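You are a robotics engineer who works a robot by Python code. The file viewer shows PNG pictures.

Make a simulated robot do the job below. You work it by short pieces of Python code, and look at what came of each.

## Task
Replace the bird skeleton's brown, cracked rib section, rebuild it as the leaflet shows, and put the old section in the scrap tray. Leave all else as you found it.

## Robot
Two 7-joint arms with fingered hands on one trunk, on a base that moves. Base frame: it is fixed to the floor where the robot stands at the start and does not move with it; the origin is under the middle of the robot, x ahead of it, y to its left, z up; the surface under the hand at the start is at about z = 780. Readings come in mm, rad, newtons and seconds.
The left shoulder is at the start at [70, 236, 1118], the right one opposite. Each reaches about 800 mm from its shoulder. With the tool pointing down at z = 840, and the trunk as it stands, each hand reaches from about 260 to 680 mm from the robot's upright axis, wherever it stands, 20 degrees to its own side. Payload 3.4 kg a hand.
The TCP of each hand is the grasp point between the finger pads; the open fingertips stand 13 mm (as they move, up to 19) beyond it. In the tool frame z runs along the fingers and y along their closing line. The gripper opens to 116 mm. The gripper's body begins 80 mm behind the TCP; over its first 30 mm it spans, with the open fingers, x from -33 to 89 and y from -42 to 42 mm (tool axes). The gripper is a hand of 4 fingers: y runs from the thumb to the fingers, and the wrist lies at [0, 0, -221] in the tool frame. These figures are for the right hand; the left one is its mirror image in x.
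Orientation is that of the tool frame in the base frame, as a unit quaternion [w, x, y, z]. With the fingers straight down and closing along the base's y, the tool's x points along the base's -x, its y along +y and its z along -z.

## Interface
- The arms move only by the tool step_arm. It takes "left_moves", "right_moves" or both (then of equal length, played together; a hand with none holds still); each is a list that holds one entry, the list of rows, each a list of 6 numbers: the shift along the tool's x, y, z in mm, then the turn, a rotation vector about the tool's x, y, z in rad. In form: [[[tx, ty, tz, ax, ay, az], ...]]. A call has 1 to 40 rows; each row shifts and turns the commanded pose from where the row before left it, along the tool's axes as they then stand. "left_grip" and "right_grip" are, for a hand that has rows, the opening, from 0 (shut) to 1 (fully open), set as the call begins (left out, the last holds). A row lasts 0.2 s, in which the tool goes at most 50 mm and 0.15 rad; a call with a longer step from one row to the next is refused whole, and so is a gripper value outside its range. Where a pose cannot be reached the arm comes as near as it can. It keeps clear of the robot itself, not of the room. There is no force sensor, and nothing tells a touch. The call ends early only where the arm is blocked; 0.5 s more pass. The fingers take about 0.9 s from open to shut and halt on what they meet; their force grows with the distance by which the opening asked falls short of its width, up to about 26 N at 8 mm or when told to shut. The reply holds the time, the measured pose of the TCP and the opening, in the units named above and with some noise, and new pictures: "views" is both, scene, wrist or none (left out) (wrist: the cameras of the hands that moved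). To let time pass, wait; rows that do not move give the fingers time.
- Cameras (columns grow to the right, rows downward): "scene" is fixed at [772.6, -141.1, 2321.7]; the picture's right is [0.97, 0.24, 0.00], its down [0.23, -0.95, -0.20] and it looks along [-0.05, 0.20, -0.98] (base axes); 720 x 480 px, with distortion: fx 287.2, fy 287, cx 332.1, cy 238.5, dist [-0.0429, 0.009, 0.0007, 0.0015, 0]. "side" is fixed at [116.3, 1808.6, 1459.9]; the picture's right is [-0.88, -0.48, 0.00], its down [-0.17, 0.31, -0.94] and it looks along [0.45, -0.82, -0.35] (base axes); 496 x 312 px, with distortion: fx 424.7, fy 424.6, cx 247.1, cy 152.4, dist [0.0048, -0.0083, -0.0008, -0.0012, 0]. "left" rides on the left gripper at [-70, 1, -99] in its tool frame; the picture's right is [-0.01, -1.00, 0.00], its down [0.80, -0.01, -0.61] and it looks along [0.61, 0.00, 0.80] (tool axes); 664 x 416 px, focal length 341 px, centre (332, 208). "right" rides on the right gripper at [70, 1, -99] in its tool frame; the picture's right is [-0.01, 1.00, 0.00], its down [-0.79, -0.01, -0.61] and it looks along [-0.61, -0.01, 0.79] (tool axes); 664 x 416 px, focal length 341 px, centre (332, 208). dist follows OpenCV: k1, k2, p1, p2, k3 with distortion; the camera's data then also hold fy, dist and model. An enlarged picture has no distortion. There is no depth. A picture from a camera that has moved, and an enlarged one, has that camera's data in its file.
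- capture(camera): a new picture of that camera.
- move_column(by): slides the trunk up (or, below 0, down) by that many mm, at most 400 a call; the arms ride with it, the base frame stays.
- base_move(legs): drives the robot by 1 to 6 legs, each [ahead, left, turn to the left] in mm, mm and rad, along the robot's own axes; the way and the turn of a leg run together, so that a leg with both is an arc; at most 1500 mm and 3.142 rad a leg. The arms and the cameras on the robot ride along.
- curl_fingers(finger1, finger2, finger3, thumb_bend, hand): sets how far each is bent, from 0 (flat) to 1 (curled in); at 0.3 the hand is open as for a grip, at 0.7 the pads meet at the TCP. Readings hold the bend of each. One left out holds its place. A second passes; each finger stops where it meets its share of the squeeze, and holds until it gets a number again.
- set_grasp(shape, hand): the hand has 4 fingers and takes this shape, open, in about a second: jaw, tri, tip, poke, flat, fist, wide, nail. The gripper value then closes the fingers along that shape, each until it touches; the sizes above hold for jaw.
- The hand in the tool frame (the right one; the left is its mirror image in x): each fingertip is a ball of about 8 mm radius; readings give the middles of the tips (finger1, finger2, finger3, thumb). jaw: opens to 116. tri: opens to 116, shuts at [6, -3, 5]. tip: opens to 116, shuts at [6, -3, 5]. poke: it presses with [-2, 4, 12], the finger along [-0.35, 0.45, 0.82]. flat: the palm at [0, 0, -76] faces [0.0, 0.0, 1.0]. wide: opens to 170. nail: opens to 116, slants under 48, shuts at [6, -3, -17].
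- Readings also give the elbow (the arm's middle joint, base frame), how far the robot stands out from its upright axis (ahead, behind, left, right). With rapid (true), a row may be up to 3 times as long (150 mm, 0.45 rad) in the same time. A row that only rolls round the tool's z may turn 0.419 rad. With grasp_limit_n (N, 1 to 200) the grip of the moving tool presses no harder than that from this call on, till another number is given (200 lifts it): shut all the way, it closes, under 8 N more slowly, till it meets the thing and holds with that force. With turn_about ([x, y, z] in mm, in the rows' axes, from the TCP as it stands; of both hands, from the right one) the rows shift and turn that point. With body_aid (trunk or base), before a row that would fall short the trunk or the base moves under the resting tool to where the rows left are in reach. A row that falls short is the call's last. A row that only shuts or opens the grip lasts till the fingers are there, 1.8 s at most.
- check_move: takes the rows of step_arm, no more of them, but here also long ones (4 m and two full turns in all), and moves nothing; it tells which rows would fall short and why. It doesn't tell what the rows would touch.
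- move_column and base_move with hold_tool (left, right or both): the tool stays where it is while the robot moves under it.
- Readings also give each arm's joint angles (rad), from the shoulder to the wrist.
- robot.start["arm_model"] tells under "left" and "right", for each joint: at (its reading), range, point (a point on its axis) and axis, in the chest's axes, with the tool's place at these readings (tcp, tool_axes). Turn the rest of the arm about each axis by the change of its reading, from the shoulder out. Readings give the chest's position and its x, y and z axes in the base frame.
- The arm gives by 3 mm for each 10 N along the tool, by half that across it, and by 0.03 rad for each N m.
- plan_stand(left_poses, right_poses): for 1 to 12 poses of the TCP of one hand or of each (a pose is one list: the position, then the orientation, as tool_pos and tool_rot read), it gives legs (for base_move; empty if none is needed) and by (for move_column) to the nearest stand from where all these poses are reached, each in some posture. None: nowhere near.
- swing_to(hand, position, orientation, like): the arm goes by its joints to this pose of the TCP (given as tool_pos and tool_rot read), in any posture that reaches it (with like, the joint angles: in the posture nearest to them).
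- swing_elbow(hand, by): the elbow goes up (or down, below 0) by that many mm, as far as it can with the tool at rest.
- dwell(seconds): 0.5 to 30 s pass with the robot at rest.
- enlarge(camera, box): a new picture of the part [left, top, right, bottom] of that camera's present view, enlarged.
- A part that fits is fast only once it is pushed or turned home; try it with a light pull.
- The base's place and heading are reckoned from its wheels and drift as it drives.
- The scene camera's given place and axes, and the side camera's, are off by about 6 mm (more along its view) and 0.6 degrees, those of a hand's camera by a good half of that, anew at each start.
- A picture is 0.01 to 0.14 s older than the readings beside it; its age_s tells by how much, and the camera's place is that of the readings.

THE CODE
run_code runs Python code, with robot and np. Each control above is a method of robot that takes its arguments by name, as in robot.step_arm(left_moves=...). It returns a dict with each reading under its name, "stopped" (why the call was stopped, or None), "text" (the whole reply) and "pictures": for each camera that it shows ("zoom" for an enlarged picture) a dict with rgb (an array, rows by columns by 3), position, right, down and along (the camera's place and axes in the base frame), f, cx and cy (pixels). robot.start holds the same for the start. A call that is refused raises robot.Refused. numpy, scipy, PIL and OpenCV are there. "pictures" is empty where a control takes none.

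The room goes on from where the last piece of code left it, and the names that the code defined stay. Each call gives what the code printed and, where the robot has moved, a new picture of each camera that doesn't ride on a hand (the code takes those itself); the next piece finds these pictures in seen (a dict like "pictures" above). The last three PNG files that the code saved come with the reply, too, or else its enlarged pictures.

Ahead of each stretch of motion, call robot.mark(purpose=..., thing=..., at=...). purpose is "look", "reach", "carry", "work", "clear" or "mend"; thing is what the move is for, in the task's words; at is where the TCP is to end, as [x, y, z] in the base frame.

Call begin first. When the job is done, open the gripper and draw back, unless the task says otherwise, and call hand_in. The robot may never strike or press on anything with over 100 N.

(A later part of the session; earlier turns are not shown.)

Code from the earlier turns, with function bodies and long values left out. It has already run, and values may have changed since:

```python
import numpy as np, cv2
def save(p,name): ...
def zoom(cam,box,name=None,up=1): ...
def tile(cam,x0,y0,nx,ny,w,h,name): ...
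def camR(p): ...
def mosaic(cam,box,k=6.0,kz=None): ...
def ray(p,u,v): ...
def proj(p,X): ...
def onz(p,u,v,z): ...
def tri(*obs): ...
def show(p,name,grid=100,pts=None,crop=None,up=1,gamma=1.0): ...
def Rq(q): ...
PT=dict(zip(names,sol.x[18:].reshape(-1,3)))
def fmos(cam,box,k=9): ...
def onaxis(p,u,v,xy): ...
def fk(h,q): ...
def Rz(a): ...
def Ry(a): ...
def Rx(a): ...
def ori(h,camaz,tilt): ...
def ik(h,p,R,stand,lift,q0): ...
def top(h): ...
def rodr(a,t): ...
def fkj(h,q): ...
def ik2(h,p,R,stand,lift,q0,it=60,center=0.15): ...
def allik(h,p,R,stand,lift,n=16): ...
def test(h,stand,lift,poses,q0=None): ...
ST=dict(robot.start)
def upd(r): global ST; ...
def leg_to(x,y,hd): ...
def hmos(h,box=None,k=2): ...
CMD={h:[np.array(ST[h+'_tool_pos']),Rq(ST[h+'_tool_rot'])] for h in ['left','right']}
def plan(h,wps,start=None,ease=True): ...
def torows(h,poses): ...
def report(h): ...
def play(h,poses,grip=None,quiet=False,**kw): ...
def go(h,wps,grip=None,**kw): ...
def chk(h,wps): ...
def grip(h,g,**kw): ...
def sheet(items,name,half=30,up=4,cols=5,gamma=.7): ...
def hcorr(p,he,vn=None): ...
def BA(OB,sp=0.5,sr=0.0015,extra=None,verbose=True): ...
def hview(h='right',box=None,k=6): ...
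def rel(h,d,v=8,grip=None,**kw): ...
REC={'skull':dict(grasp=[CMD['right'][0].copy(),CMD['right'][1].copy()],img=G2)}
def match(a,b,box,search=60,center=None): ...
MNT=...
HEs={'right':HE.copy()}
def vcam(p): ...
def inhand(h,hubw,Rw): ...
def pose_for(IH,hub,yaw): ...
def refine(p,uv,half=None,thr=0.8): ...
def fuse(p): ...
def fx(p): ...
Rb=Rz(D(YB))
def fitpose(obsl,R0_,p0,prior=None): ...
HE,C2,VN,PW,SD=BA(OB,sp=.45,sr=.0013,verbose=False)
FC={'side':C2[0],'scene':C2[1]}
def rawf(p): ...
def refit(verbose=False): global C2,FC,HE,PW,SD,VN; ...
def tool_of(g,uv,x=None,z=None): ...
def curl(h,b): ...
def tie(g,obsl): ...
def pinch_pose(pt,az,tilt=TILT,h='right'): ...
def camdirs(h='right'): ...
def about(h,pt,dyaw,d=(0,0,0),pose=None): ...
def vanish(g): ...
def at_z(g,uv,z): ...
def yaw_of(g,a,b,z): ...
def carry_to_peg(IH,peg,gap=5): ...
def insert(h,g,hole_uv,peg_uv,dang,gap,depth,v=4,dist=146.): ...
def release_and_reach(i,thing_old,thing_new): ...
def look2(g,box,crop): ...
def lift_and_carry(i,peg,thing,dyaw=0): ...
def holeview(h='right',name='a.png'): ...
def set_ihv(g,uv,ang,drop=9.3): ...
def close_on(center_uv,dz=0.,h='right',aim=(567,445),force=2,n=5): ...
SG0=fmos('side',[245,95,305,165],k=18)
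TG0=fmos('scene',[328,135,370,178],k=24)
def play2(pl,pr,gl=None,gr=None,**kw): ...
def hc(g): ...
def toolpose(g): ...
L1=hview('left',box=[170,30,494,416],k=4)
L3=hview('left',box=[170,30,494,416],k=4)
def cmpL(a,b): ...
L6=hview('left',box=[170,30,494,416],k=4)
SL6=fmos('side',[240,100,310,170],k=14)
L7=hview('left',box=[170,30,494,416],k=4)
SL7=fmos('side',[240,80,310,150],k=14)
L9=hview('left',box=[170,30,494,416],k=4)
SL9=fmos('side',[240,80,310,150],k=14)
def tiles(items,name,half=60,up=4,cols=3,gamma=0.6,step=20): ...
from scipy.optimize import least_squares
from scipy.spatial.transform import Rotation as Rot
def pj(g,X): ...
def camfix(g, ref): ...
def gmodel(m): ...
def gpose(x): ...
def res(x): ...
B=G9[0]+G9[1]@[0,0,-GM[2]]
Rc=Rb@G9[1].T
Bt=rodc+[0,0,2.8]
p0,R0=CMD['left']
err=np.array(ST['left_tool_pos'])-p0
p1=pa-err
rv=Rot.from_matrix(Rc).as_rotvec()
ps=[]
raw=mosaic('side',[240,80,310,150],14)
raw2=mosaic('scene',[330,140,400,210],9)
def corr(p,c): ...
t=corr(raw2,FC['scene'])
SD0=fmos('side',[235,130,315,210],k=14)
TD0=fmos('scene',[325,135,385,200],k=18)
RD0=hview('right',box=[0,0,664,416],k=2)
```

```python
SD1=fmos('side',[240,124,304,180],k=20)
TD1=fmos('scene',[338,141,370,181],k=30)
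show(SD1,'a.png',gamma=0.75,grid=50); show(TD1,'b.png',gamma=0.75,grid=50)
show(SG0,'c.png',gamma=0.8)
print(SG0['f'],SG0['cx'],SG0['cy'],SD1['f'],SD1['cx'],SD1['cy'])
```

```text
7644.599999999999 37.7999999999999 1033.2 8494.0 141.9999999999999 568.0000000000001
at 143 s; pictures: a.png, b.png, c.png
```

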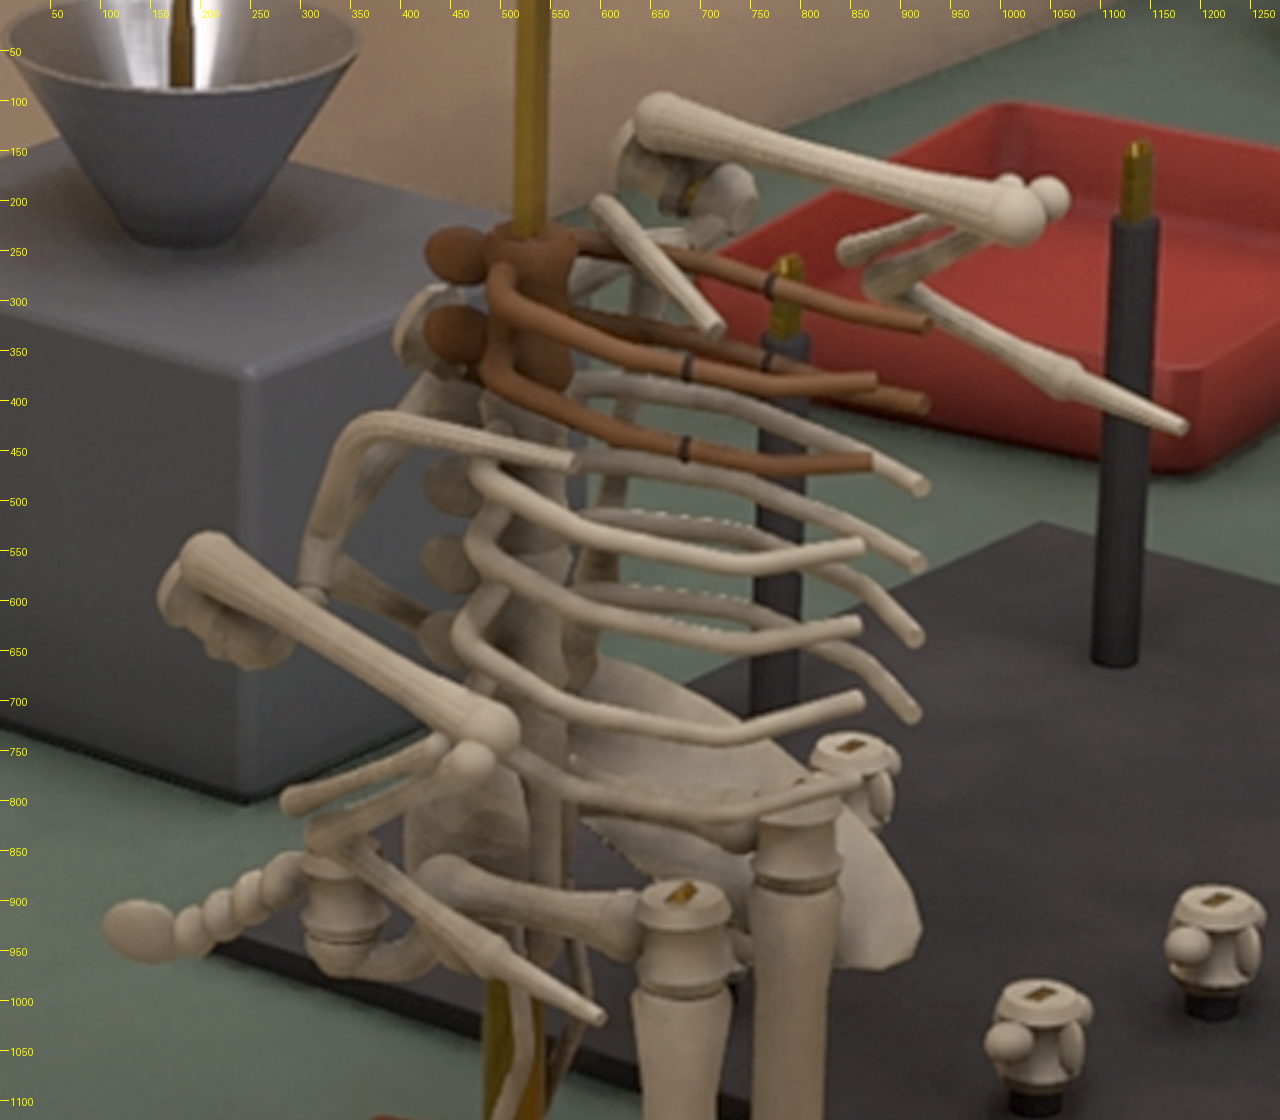

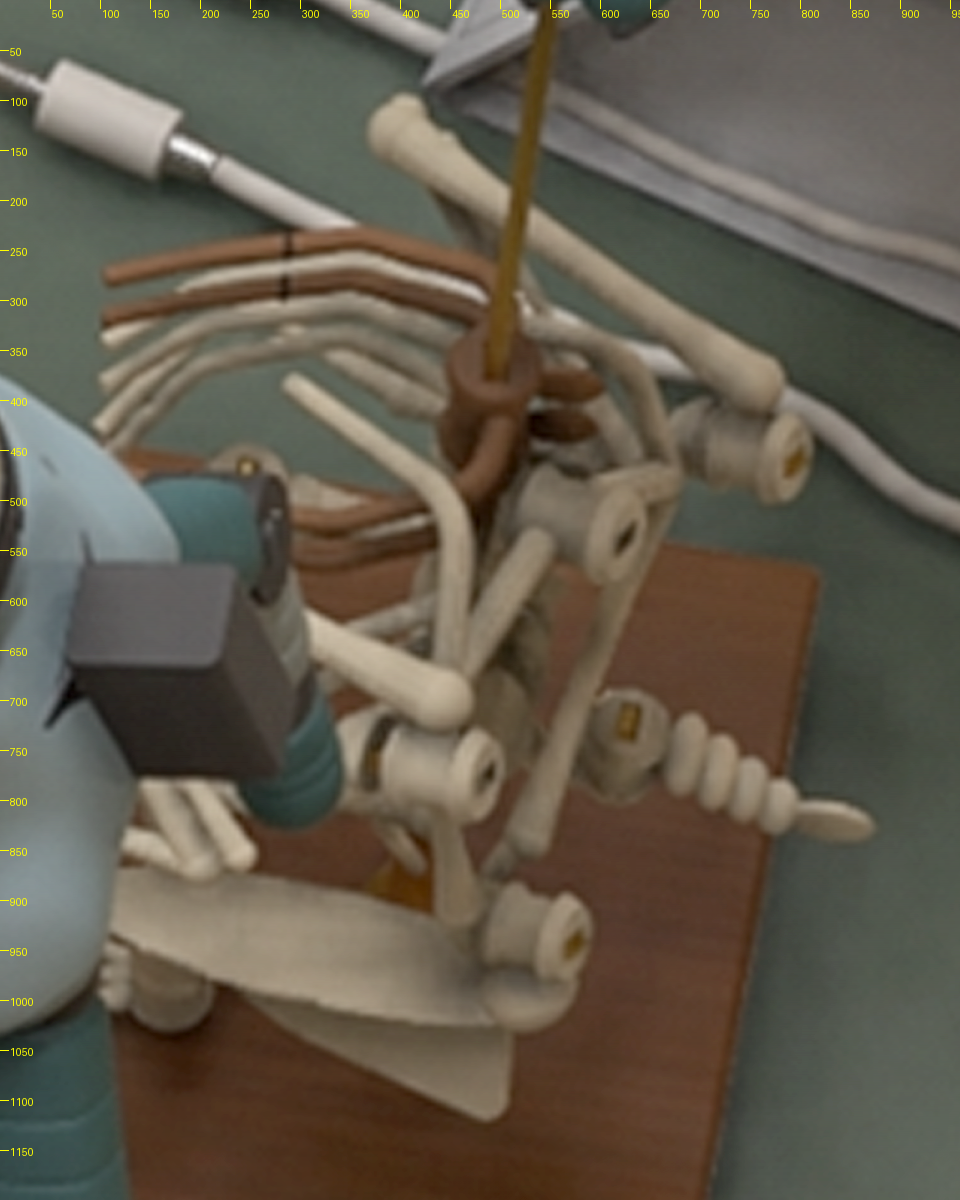

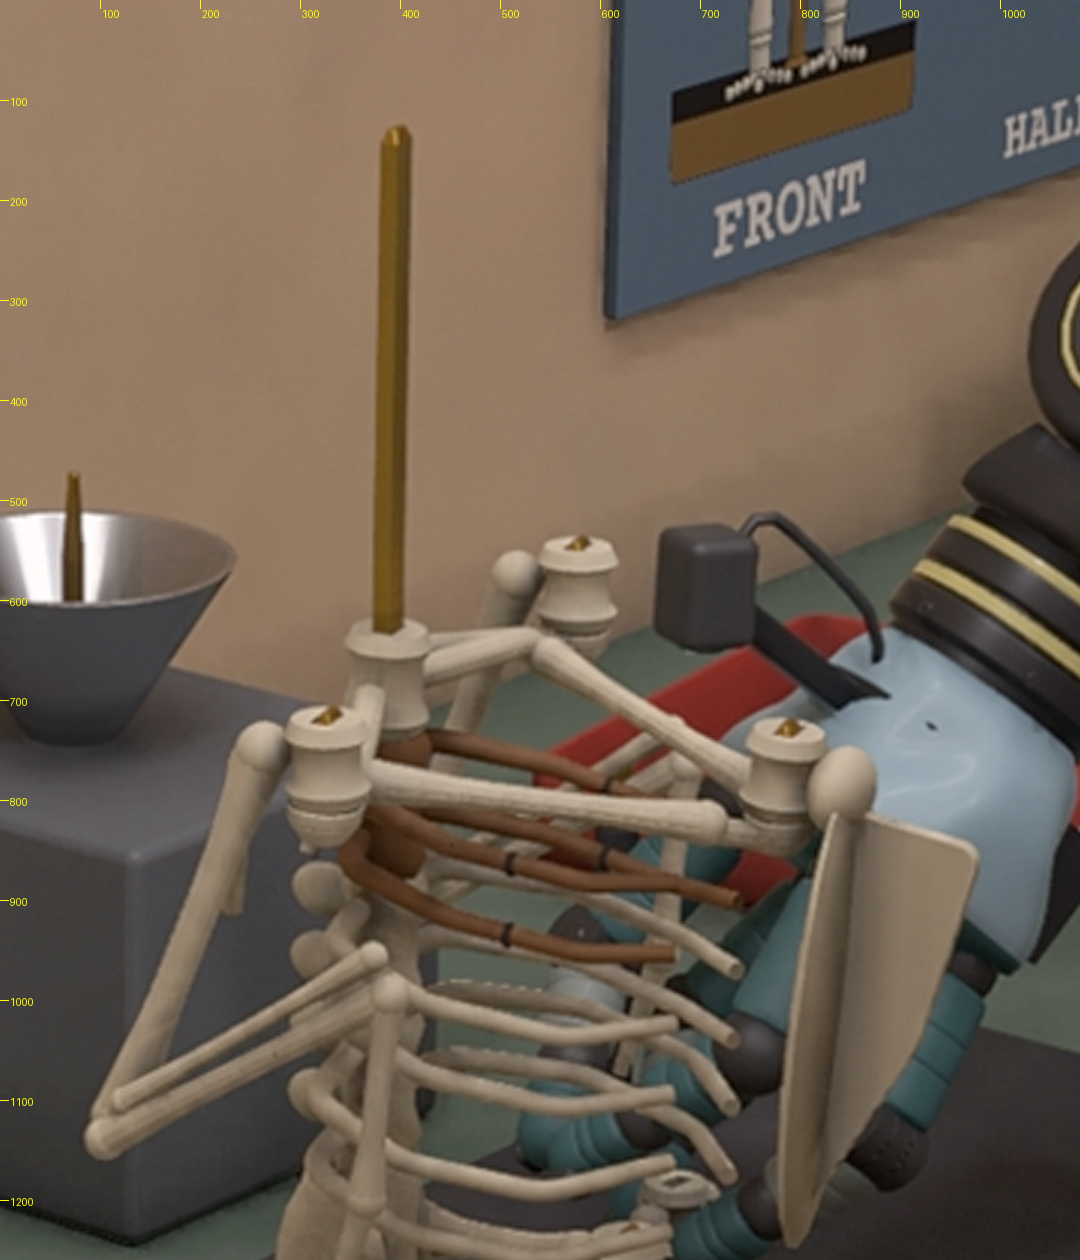

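```python
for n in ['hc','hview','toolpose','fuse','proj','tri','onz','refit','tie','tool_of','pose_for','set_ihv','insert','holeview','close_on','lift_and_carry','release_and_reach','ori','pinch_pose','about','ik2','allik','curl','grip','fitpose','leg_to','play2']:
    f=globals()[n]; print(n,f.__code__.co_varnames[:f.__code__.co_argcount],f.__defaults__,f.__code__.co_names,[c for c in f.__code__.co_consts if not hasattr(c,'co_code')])
print(HEs,MNT); print(PW); print(PT)
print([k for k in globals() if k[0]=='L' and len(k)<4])
print({k:list(v.keys()) for k,v in REC.items()})
```

```text
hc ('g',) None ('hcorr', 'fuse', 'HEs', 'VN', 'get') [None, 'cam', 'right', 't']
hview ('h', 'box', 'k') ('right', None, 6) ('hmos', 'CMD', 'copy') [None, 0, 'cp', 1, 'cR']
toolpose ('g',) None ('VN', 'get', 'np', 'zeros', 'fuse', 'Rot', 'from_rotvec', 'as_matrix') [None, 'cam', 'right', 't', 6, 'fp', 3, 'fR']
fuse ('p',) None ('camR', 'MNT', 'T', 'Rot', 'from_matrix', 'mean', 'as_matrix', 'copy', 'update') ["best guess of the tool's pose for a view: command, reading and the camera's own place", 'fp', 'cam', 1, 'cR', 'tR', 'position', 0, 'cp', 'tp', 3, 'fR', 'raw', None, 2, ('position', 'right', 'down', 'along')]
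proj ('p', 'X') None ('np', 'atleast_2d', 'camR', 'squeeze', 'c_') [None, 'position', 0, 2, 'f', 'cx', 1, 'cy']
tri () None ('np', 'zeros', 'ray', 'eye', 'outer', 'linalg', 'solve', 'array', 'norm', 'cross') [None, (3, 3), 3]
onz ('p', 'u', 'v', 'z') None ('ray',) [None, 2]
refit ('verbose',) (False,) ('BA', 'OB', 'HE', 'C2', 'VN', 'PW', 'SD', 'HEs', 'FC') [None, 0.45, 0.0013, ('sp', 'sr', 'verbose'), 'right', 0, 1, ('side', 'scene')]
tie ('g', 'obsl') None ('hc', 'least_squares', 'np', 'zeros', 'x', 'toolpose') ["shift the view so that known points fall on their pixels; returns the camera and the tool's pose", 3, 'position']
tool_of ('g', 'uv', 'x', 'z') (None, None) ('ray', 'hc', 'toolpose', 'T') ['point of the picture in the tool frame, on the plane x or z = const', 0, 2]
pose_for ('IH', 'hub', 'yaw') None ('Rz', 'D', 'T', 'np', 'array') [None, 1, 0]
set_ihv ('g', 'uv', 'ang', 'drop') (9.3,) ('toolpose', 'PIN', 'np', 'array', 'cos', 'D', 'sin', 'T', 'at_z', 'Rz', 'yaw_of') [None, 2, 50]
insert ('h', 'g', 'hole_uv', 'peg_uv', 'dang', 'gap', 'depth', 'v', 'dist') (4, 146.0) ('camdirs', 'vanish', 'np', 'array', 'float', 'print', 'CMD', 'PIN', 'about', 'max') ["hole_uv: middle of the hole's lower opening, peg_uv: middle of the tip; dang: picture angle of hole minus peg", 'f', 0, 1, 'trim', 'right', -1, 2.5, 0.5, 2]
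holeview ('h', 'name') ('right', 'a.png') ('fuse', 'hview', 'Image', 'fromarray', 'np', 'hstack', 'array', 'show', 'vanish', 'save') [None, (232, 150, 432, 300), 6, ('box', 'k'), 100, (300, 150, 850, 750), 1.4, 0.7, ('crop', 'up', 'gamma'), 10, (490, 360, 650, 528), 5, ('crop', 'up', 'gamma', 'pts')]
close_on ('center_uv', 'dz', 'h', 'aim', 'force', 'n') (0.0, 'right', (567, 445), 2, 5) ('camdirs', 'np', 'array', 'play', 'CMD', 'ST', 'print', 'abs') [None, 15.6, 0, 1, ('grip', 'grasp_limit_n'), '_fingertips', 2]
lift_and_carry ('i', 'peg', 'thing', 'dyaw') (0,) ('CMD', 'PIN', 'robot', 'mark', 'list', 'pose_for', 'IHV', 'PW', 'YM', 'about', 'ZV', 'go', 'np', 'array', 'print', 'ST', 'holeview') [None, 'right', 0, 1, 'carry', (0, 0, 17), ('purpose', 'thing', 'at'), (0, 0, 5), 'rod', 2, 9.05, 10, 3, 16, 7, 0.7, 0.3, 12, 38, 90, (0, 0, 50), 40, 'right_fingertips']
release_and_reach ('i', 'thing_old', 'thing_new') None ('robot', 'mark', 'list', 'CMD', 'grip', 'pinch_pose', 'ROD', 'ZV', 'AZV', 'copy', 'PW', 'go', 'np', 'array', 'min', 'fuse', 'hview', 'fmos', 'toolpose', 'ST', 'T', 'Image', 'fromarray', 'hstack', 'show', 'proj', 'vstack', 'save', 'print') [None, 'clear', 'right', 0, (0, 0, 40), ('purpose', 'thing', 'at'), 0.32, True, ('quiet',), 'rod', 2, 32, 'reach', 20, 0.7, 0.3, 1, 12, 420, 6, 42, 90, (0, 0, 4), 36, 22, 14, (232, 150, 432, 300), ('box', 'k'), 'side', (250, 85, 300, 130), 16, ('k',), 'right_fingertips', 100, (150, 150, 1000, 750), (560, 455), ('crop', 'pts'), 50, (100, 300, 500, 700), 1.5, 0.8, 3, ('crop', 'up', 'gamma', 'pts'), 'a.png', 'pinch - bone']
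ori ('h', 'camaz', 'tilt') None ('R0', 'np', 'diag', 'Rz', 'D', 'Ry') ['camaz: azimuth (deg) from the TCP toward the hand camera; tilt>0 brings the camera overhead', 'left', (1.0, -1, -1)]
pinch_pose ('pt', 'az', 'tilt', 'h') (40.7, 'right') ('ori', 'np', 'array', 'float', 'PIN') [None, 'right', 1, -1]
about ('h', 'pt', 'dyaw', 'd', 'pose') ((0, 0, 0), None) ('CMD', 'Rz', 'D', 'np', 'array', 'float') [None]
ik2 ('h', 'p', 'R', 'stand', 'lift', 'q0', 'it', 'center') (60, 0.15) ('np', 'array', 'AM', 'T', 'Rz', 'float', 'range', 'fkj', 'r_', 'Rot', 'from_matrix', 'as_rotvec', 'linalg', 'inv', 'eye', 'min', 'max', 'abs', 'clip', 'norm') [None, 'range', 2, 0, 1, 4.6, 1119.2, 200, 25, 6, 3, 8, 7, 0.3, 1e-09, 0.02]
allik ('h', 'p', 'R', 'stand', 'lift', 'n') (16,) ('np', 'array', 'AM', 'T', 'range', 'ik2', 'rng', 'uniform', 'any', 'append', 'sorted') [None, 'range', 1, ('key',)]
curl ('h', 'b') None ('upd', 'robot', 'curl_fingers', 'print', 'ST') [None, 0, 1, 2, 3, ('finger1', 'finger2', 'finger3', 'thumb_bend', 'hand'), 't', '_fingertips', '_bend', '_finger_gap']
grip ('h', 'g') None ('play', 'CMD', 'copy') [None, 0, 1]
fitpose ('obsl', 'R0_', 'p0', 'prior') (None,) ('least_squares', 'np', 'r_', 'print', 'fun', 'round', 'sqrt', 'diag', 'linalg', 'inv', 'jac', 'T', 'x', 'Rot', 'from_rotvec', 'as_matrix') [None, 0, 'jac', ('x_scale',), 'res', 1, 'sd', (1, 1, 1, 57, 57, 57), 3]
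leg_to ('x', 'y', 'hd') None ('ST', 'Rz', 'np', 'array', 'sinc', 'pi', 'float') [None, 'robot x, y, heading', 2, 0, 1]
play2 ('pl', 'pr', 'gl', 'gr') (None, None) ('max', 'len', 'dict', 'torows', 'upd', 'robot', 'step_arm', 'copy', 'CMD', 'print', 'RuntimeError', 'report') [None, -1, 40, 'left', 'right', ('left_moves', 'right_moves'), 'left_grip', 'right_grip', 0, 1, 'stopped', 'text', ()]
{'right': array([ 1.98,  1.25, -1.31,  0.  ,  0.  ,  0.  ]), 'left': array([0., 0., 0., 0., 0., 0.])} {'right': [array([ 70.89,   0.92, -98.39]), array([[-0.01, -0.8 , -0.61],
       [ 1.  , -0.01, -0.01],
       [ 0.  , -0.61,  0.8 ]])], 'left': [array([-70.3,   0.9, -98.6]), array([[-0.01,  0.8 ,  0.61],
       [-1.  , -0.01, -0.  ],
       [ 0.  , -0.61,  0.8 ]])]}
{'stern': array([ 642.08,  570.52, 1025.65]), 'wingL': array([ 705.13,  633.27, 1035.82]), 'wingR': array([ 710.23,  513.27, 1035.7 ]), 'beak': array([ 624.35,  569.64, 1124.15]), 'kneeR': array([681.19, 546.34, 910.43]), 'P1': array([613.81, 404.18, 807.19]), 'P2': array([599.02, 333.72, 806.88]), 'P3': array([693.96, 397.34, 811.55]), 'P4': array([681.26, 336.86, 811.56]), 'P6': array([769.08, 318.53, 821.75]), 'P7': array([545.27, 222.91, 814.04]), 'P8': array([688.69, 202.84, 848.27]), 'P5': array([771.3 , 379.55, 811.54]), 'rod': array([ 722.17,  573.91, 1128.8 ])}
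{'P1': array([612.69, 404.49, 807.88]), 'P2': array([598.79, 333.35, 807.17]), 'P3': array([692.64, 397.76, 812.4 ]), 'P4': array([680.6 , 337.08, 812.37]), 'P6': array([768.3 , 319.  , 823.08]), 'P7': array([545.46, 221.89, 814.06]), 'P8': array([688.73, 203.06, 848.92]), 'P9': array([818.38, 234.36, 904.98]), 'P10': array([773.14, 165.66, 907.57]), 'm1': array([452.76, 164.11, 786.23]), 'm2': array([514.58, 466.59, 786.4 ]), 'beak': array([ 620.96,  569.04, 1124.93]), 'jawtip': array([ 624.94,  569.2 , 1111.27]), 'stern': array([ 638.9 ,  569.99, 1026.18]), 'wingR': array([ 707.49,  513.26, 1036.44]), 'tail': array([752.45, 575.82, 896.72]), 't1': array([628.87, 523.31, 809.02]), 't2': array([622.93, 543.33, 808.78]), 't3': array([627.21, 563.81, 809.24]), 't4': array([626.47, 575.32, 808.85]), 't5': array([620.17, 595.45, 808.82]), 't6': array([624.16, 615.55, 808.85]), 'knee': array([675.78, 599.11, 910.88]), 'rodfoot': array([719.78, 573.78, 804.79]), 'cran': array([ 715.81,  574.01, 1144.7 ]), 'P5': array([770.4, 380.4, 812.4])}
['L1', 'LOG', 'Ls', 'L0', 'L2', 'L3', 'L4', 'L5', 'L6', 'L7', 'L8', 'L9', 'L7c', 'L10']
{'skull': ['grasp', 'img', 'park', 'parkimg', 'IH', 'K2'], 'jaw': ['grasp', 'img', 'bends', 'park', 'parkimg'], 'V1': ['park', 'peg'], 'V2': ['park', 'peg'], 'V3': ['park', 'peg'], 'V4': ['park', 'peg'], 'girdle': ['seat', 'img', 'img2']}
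at 143 s; pictures: none, as the robot has not moved
```

```python
def pr(g,X): return np.array(proj(hc(g),X)).round(0)
its=[]
for nm,g in (('L6',L6),('L9',L9),('L10',L10)):
    for k,dz in (('P1',0),('P3',0.5),('P4',0.5),('P5',0.5),('P6',0.5),('P7',0)):
        u,v=pr(g,PW[k]+[0,0,dz]); 
        if 0<u<1296 and 0<v<1544: print(nm,k,u,v); its.append((g,int(u),int(v),nm+k))
tiles(its,'a.png',half=40,up=4,cols=4)
for nm in ('L0','L1','L2','L4'):
    g=globals()[nm]; print(nm,g['rgb'].shape,g['f'],g['cx'],g['cy'],g.get('tp'),g.get('t'))
show(L1,'b.png'); show(L3,'c.png')
```

```text
L6 P1 991.0 307.0
L6 P3 757.0 268.0
L6 P4 803.0 95.0
L6 P5 529.0 203.0
L6 P6 545.0 10.0
L9 P1 975.0 331.0
L9 P3 751.0 294.0
L9 P4 796.0 128.0
L9 P5 533.0 232.0
L9 P6 548.0 48.0
L10 P1 808.0 416.0
L10 P3 596.0 376.0
L10 P4 634.0 223.0
L10 P5 379.0 310.0
L10 P6 393.0 136.0
L0 (1380, 1200, 3) 2046.6000000000001 600 648 [ 722.6  563.  1184.4] 121.6
L1 (1544, 1296, 3) 1364.4 648 712 [ 721.2  559.5 1039.3] 123.8
L2 (1544, 1296, 3) 1364.4 648 712 [ 722.5  562.8 1038.8] 124.5
L4 (1544, 1296, 3) 1364.4 648 712 [ 722.7  563.6 1054.2] 128.5
at 143 s; pictures: a.png, b.png, c.png
```

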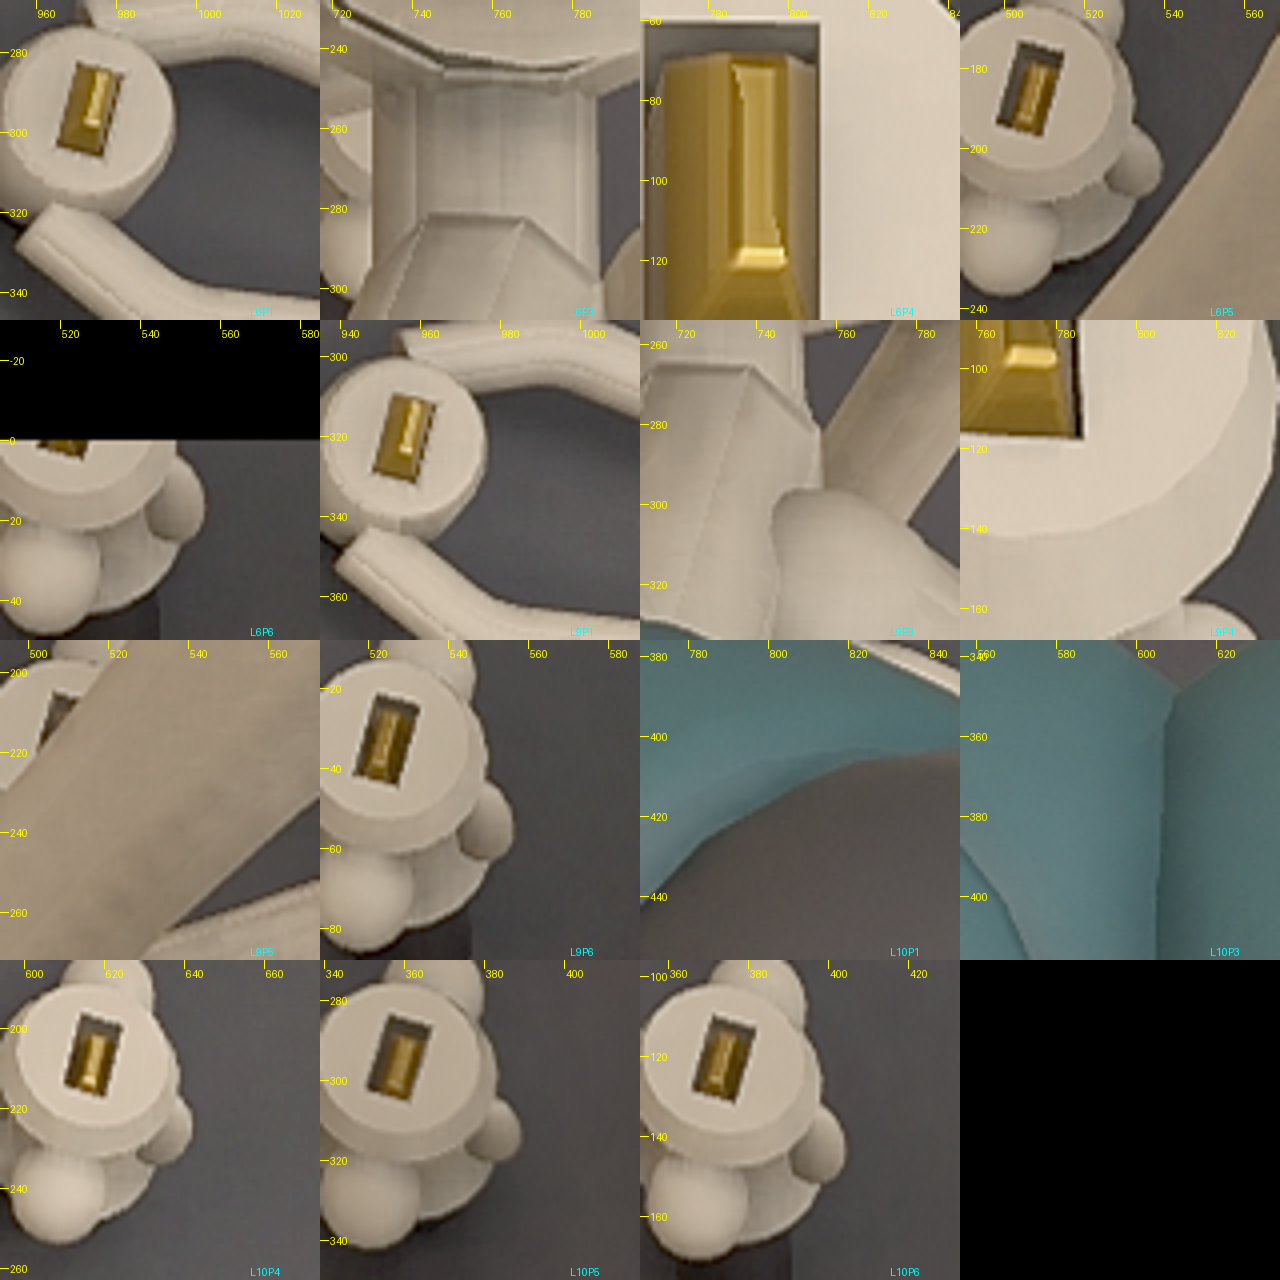

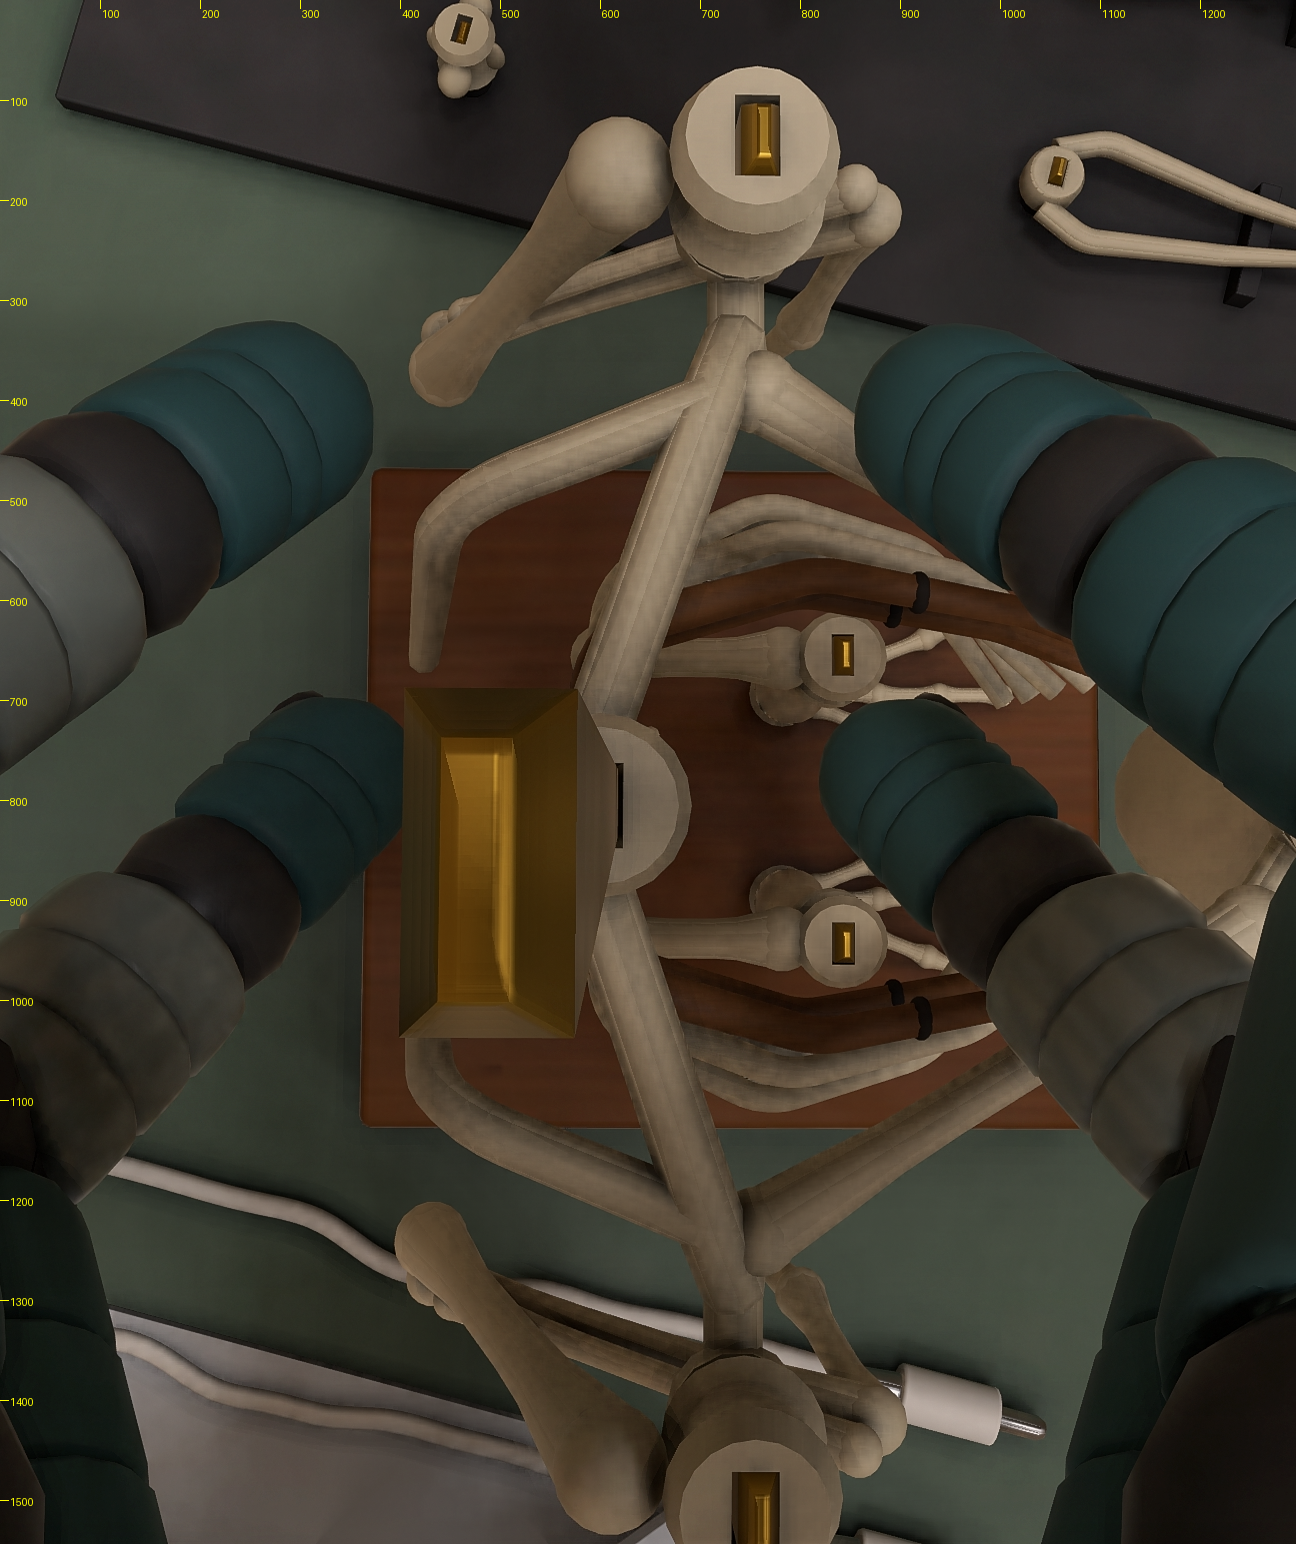

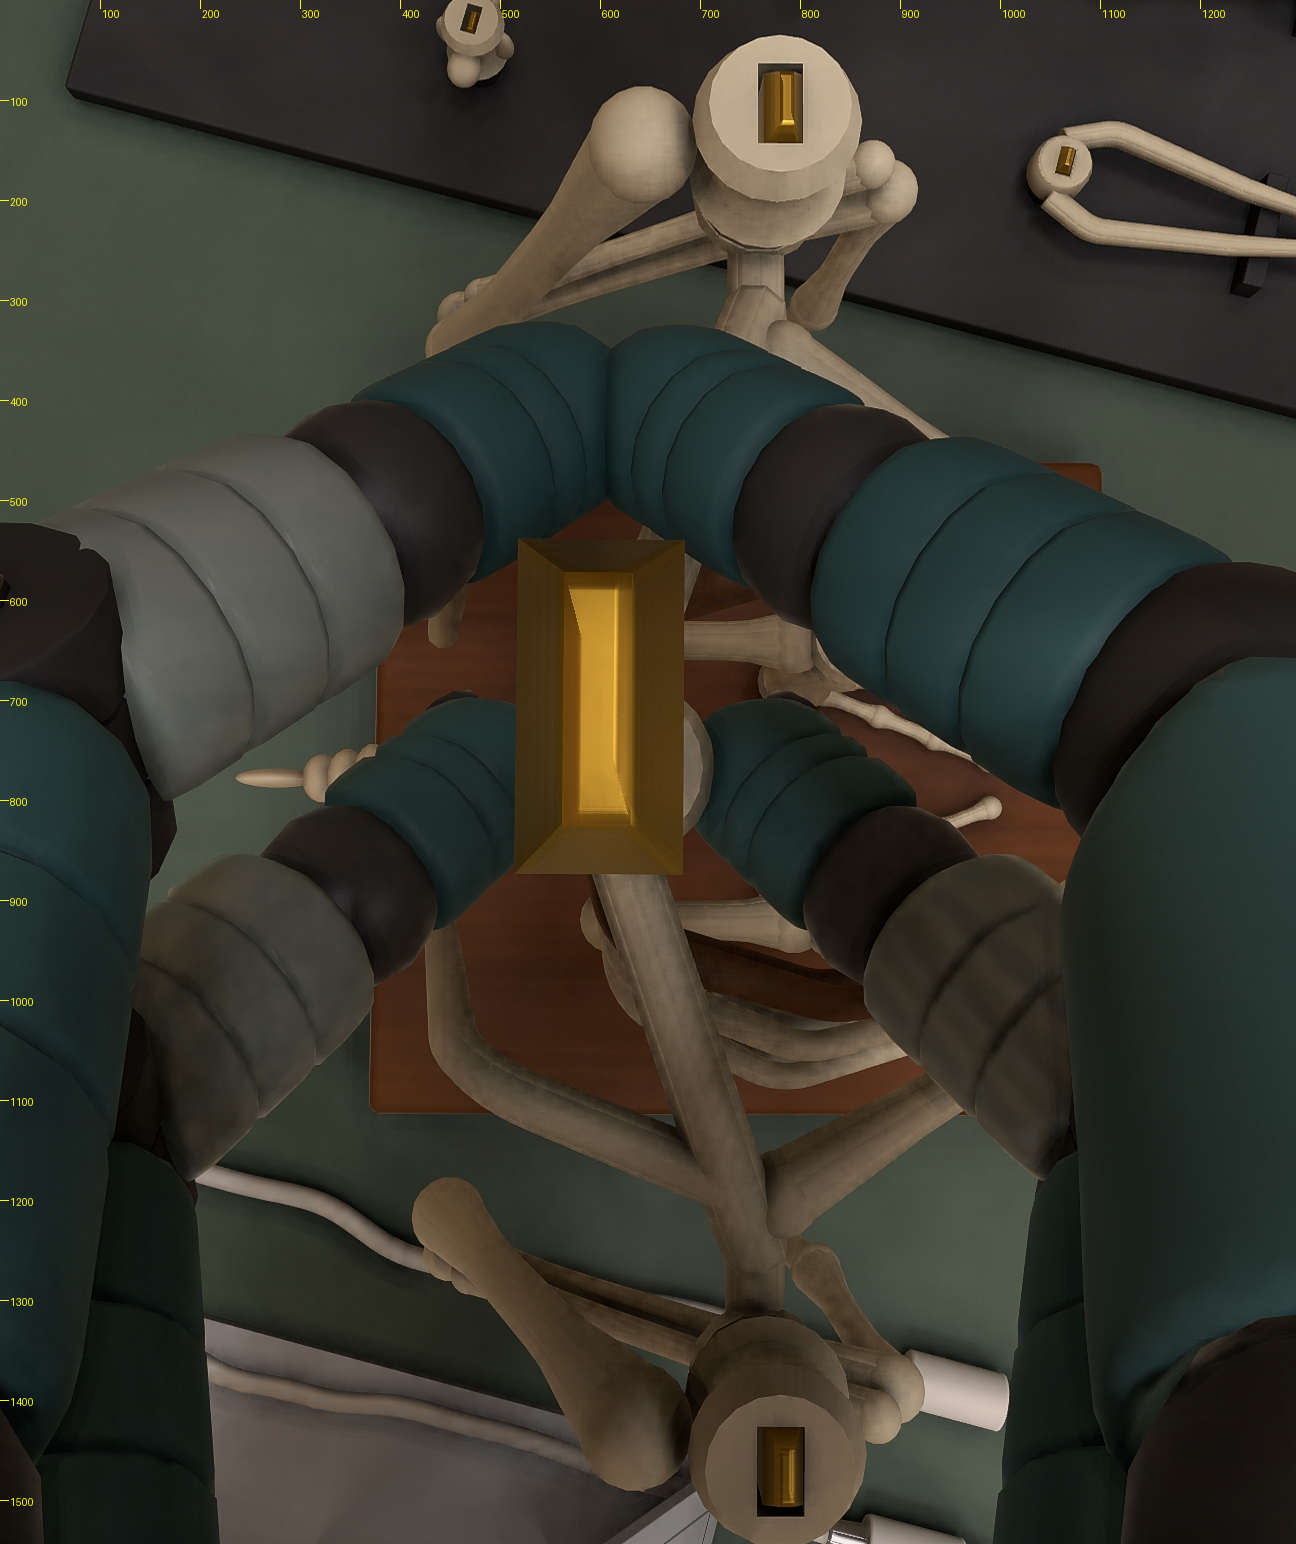

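```python
LO=[(L6,[('P1',975.5,292),('P5',508,186.5),('rod',623.5,765.5)]),(L9,[('P1',957.5,318),('P6',524.5,33.5),('rod',615.5,786.5)]),
    (L10,[('P4',617.5,208),('P5',359.5,295.5),('P6',374,121.5)]),(L1,[('P1',1060,168),('P5',461,31),('rod',476,870),('kneeR',846,654),('wingR',763,129)]),(L3,[('P1',1068,158),('P5',472,21),('rod',598,700)])]
def shiftcam(g,d):
    q=dict(g); R=Rot.from_rotvec(d[3:6]).as_matrix(); q['position']=g['position']+d[:3]
    for k in ('right','down','along'): q[k]=R@g[k]
    return q
def res(x):
    HEs['left']=x[:6].copy(); r=[]
    for i,(g,ob) in enumerate(LO):
        d=x[6+6*i:12+6*i]; c=shiftcam(hc(g),d)
        for k,u,v in ob:
            dist=np.linalg.norm(PW[k]-c['position']); r+=list((pj(c,PW[k])-(u,v))/np.hypot(1,0.5*g['f']/dist))
        r+=list(d[:3]/0.5)+list(d[3:]/0.002)
    r+=list(x[:3]/3.5)+list(x[3:6]/0.007)
    return np.array(r)
s=least_squares(res,np.zeros(6+6*len(LO)),x_scale='jac'); HEs['left']=s.x[:6].copy()
print(s.x[:3],np.degrees(s.x[3:6]),np.sqrt(np.mean(s.fun**2))); print(s.fun.round(1))
LC={nm:shiftcam(hc(g),s.x[6+6*i:12+6*i]) for i,(nm,(g,_)) in enumerate(zip(('L6','L9','L10','L1','L3'),LO))}
LC['L7']=dict(LC['L9']); LC['L7']['rgb']=L7['rgb']
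for nm,g in (('SL6',SL6),('SL7',SL7),('SG0',SG0),('SD1',SD1),('TD1',TD1),('TG0',TG0)):
    print(nm,[(k,pj(g,PW[k]).round(0)) for k in ('rod','wingL','wingR','stern','kneeR','P3','P4','P6')])
show(TG0,'a.png',gamma=0.8)
```

```text
[2.85 1.47 4.94] [-0.2   0.43  0.2 ] 0.4304369843655602
[-0.1 -0.1  0.   0.2 -0.3  0.2  0.3  0.3 -0.1  0.3 -0.2  0.1  0.   0.4  0.2 -0.4  0.1 -0.3 -0.2 -0.3  0.1 -0.3  0.2 -0.4 -0.1  0.4  0.1  0.8 -0.4
 -0.9  0.4  0.2 -0.   0.3 -0.8  0.4  0.  -0.6  0.7  0.3  0.4 -0.3 -0.4  0.1  0.1  0.5 -0.9 -0.  -0.4 -0.   0.9 -0.3  0.1 -0.3  0.   0.2 -0.4 -0.1
  0.2 -0.1  0.1 -0.1  0.3  0.1  0.8  0.4  1.4 -0.5  1.1  0.5]
SL6 [('rod', array([378.,  32.])), ('wingL', array([325., 486.])), ('wingR', array([521., 353.])), ('stern', array([682., 494.])), ('kneeR', array([559., 884.])), ('P3', array([ 728., 1032.])), ('P4', array([852., 967.])), ('P6', array([596., 859.]))]
SL7 [('rod', array([378., 312.])), ('wingL', array([325., 766.])), ('wingR', array([521., 633.])), ('stern', array([682., 774.])), ('kneeR', array([ 559., 1164.])), ('P3', array([ 728., 1312.])), ('P4', array([ 852., 1247.])), ('P6', array([ 596., 1139.]))]
SG0 [('rod', array([396., 131.])), ('wingL', array([328., 714.])), ('wingR', array([580., 543.])), ('stern', array([786., 725.])), ('kneeR', array([ 629., 1227.])), ('P3', array([ 847., 1417.])), ('P4', array([1006., 1333.])), ('P6', array([ 677., 1194.]))]
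SD1 [('rod', array([ 540., -435.])), ('wingL', array([465., 214.])), ('wingR', array([744.,  24.])), ('stern', array([974., 226.])), ('kneeR', array([798., 783.])), ('P3', array([1041.,  995.])), ('P4', array([1218.,  902.])), ('P6', array([852., 747.]))]
TD1 [('rod', array([556., -18.])), ('wingL', array([486., -55.])), ('wingR', array([356., 608.])), ('stern', array([ 24., 235.])), ('kneeR', array([194., 736.])), ('P3', array([  59., 1722.])), ('P4', array([ -84., 2012.])), ('P6', array([ 366., 2197.]))]
TG0 [('rod', array([685., 129.])), ('wingL', array([629., 100.])), ('wingR', array([525., 631.])), ('stern', array([259., 332.])), ('kneeR', array([395., 733.])), ('P3', array([ 287., 1522.])), ('P4', array([ 173., 1754.])), ('P6', array([ 533., 1901.]))]
at 143 s; pictures: a.png
```

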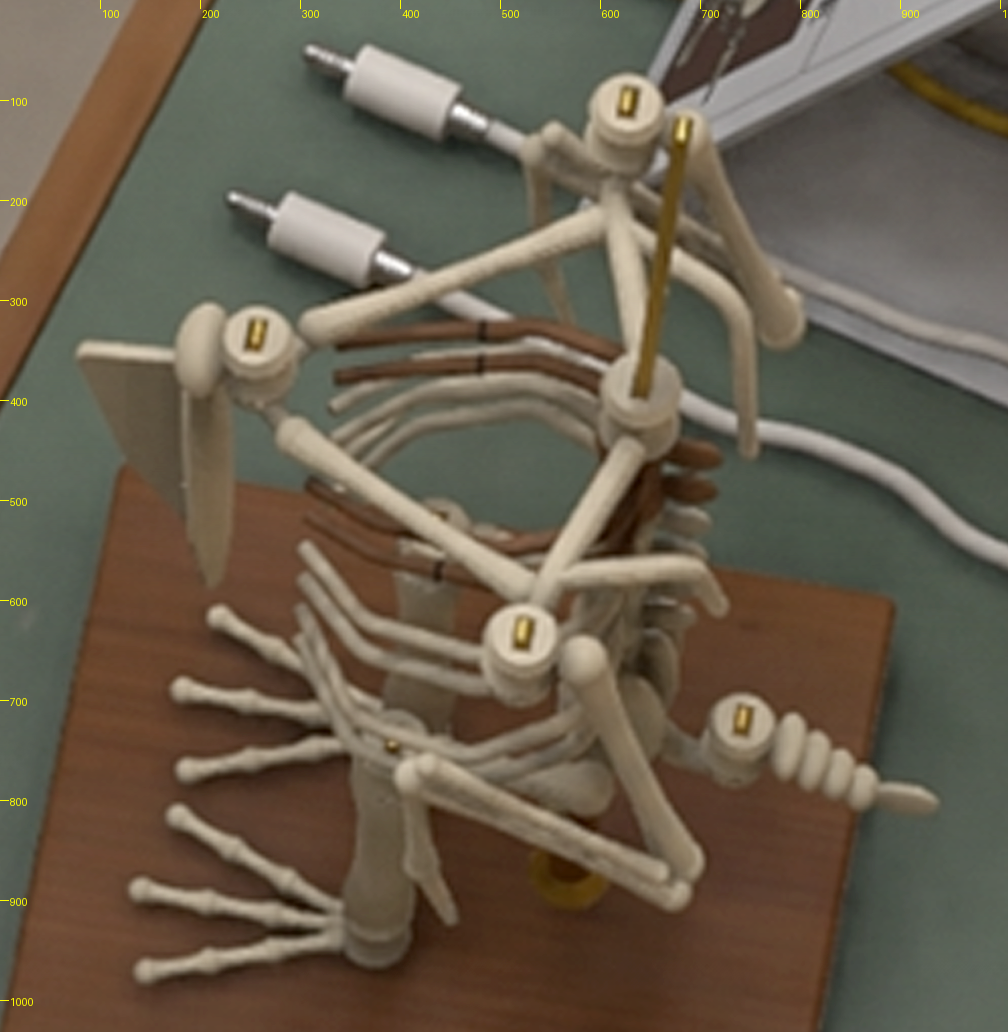

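```python
LM0=dict(peg=(-14.2,60.2,3),aend=(-14,48,-15),cs=(-16,43,-15),ck=(-68,12,-22),sk=(15,30,-15),st=(25,17,-48),
         wt=(-14.2,60.2,1.5),HH=(0,60,-8),HD=(30,65,-88),UE=(30,70,-88),RE=(28,70,-80),RW=(-25,70,-40),UW=(-28,70,-48),HJ=(-25,70,-90),HT=(-20,68,-115),
         sp=(-80,0,-6),stop=(-80,0,-7.5),SB=(-93,0,-17),KC=(-122,0,-25),KL=(-108,0,-70),TIP=(-85,0,-110))
CEN=['sp','stop','SB','KC','KL','TIP']; WING=['wt','HH','HD','UE','RE','RW','UW','HJ','HT']; STER=['stop','SB','KC','KL','TIP']
O=[]
def add(state,cam,sg,side,**kw):
    for k,uv in kw.items(): O.append((state,cam,k,side,np.array(uv,float),sg))
add(0,TG0,3,1,peg=(628,100),HH=(686,130),HD=(780,325),RW=(553,135),UW=(535,153),HJ=(548,255),HT=(570,315),cs=(596,222),ck=(316,326),sk=(737,303),st=(749,453),aend=(617,190))
add(0,TG0,3,-1,peg=(523,631),HH=(583,658),HD=(685,862),UE=(675,895),RE=(665,873),RW=(427,768),UW=(410,778),HJ=(426,865),HT=(451,918),cs=(520,583),ck=(292,434),sk=(695,569),st=(721,608))
add(0,TG0,3,1,h=(641,389),sp=(256,332),SB=(203,350),KC=(82,350),TIP=(212,585))
add(0,SG0,3,1,peg=(328,709),wt=(328,717),HH=(262,748),UE=(103,1140),RE=(122,1098),RW=(374,953),UW=(390,993),HJ=(367,1205),ck=(706,821),cs=(375,780),st=(230,910),h=(388,630),sp=(787,722),stop=(787,730),SB=(843,785),KC=(972,852),KL=(918,1050),TIP=(792,1243))
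add(0,SG0,3,-1,peg=(580,539),wt=(580,545),HH=(517,573),cs=(548,655),RW=(678,730),UW=(685,767),st=(308,850))
add(0,LC['L1'],6,-1,peg=(763,129),wt=(758,135),HH=(618,172),HD=(446,370),UE=(440,328),RE=(466,312),RW=(857,186),UW=(872,213),HJ=(797,322),cs=(765,378),aend=(737,328),sk=(447,515),st=(424,665))
add(0,LC['L1'],6,1,HH=(608,1478),HD=(431,1238),UE=(425,1285),RW=(860,1455),UW=(876,1425),HJ=(800,1295),cs=(762,1250),sk=(435,1085),aend=(732,1310),h=(600,805))
add(7,SL7,3,1,peg=(351,256),wt=(349,262),HH=(293,288),UE=(145,598),RE=(163,568),RW=(376,454),UW=(388,486),HJ=(358,658),HT=(320,750),st=(255,436),ck=(640,372),h=(394,212.5),sp=(711,296),SB=(750,348),KC=(853,405),KL=(797,575),TIP=(690,722))
add(7,SL7,3,-1,peg=(545,162.5),RW=(603,327),UW=(615,352),HJ=(586,513),HT=(546,605),st=(316,402))
add(7,LC['L7'],6,1,h=(634,745),peg=(808.5,1448),wt=(800,1444),HH=(645,1405),HD=(425,1215),UW=(885,1370))
add(7,LC['L7'],6,-1,peg=(785,87),wt=(778,93),HH=(637,132),UW=(858,192),RW=(848,162),st=(422,635))
O0=list(O)
def cur(A):
    global O; O=list(O0); Bs=-A
    add('c',SD1,4,A,HH=(212,563),HD=(490,732),UE=(473,762),RW=(293,801),UW=(322,833),HJ=(487,955),HT=(600,1018),st=(573,461),sk=(372,425))
    add('c',SD1,4,Bs,HH=(663,120),HD=(1017,213),UE=(1050,197),RE=(1010,187),RW=(850,252),UW=(882,283),HJ=(1060,378),HT=(1185,428),st=(718,331),sk=(600,207))
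    add('c',TD1,4,A,HH=(755,380),HD=(398,133),wt=(795,458),sk=(625,355),ck=(527,838),h=(625,537),stop=(573,940),SB=(530,995),KC=(495,1112))
    add('c',TD1,4,Bs,HH=(440,695),wt=(483,773),UW=(200,862),RW=(240,853),st=(290,382),sk=(448,495),ck=(457,905))
    add('c',LC['L10'],5,A,h=(370,727),HD=(625,1152),UE=(625,1177),RE=(590,1162),HJ=(552,1043),HT=(645,1075))
    add('c',SD1,8,1,TIP=(915,935))
keys=list(LM0)
def unpack(x):
    M={k:x[3*i:3*i+3].copy() for i,k in enumerate(keys)}; M['h']=np.zeros(3)
    for k in CEN: M[k][1]=0
    return M,x[3*len(keys):]
def PP(y,R0=np.eye(3)): return y[:3], Rot.from_rotvec(y[3:6]).as_matrix()@R0
def world(M,y,state,k,side,Rcur):
    P=M[k]*[1,side,1]
    if state==0: t,R=PP(y[0:6],Rb)
    elif state==7: t,R=PP(y[6:12],Rb)
    else:
        t,R=PP(y[12:18],Rcur)
        if k in WING or k in STER:
            j=30 if k in STER else (18 if side>0 else 24); c=(M['stop'] if k in STER else M['wt']*[1,side,1])+[0,0,-10]
            P=c+Rot.from_rotvec(y[j+3:j+6]).as_matrix()@(P-c)+y[j:j+3]
    return t+R@P
def fitall(A):
    cur(A)
    Zc=np.array([0.95,-0.1,0.3]); Zc/=np.linalg.norm(Zc); Xc=np.array([0,0.5,0.85]); Xc-=Zc*(Xc@Zc); Xc/=np.linalg.norm(Xc); Rcur=np.c_[Xc,np.cross(Zc,Xc),Zc]
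    def res(x):
        M,y=unpack(x); r=[]
        for st,cam,k,side,uv,sg in O: r+=list((pj(cam,world(M,y,st,k,side,Rcur))-uv)/sg)
        for j in (18,24,30): r+=list(y[j:j+3]/[0.4,0.4,4])+list(y[j+3:j+6]/[0.03,0.03,0.06])
        r+=list(y[3:6]/0.01)+list((x[:3*len(keys)]-x0[:3*len(keys)])/30)
        return np.array(r)
    x0=np.r_[np.ravel([LM0[k] for k in keys]),722.2,573.9,1033,0,0,0,722,570,1153,0,0,0,755,555,990,0,0,0,np.zeros(18)].astype(float)
    s=least_squares(res,x0,loss='soft_l1',x_scale='jac'); return s,Rcur
s,Rcur=fitall(-1); M,y=unpack(s.x); print('rms',np.sqrt(np.mean(s.fun**2)))
for k in keys: print(k,M[k].round(1))
print(y.reshape(-1,6).round(3))
for (st,cam,k,side,uv,sg),e in zip(O,s.fun[:2*len(O)].reshape(-1,2)):
    if np.abs(e).max()>2.2: print(st,cam['cam'],k,side,(e*sg).round(0))
GC=PP(y[12:18],Rcur); print(GC); YC=y.copy(); GL=M
```

```text
rms 0.8067235693621286
peg [-14.   60.1   3.4]
aend [-12.7  47.2 -10.4]
cs [-15.9  42.5 -14.8]
ck [-69.4  12.7 -24.1]
sk [ 16.4  29.4 -17.3]
st [ 23.9  17.9 -53.9]
wt [-13.6  60.2   2. ]
HH [-1.  60.1 -5.8]
HD [ 25.6  63.9 -80.6]
UE [ 26.   70.6 -82.7]
RE [ 22.3  70.2 -74.2]
RW [-29.3  73.3 -37. ]
UW [-32.4  73.  -44. ]
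HJ [-28.2  73.1 -84.7]
HT [ -21.    72.6 -109.7]
sp [-79.9   0.   -7.1]
stop [-79.5   0.   -8.8]
SB [-91.    0.  -17.7]
KC [-116.5    0.   -26.7]
KL [-107.6    0.   -67.5]
TIP [ -85.2    0.  -109.4]
[[ 721.58  573.83 1033.25    0.      0.     -0.  ]
 [ 720.41  570.12 1151.73    0.02   -0.06    0.01]
 [ 748.95  560.23  988.98    0.01   -0.03   -0.1 ]
 [   0.04   -0.14    3.26    0.05    0.02    0.01]
 [   0.38   -0.21   -0.07   -0.06    0.      0.01]
 [  -0.11    0.08    0.73    0.      0.06   -0.  ]]
0 scene cs -1 [5. 8.]
0 scene h 1 [ 2. -8.]
0 scene TIP 1 [ 12. -21.]
c left h -1 [21. 22.]
c left HJ -1 [13. -4.]
(array([748.95, 560.23, 988.98]), array([[-0.17, -0.34,  0.92],
       [ 0.55, -0.81, -0.2 ],
       [ 0.82,  0.47,  0.33]]))
at 143 s; pictures: none, as the robot has not moved
```

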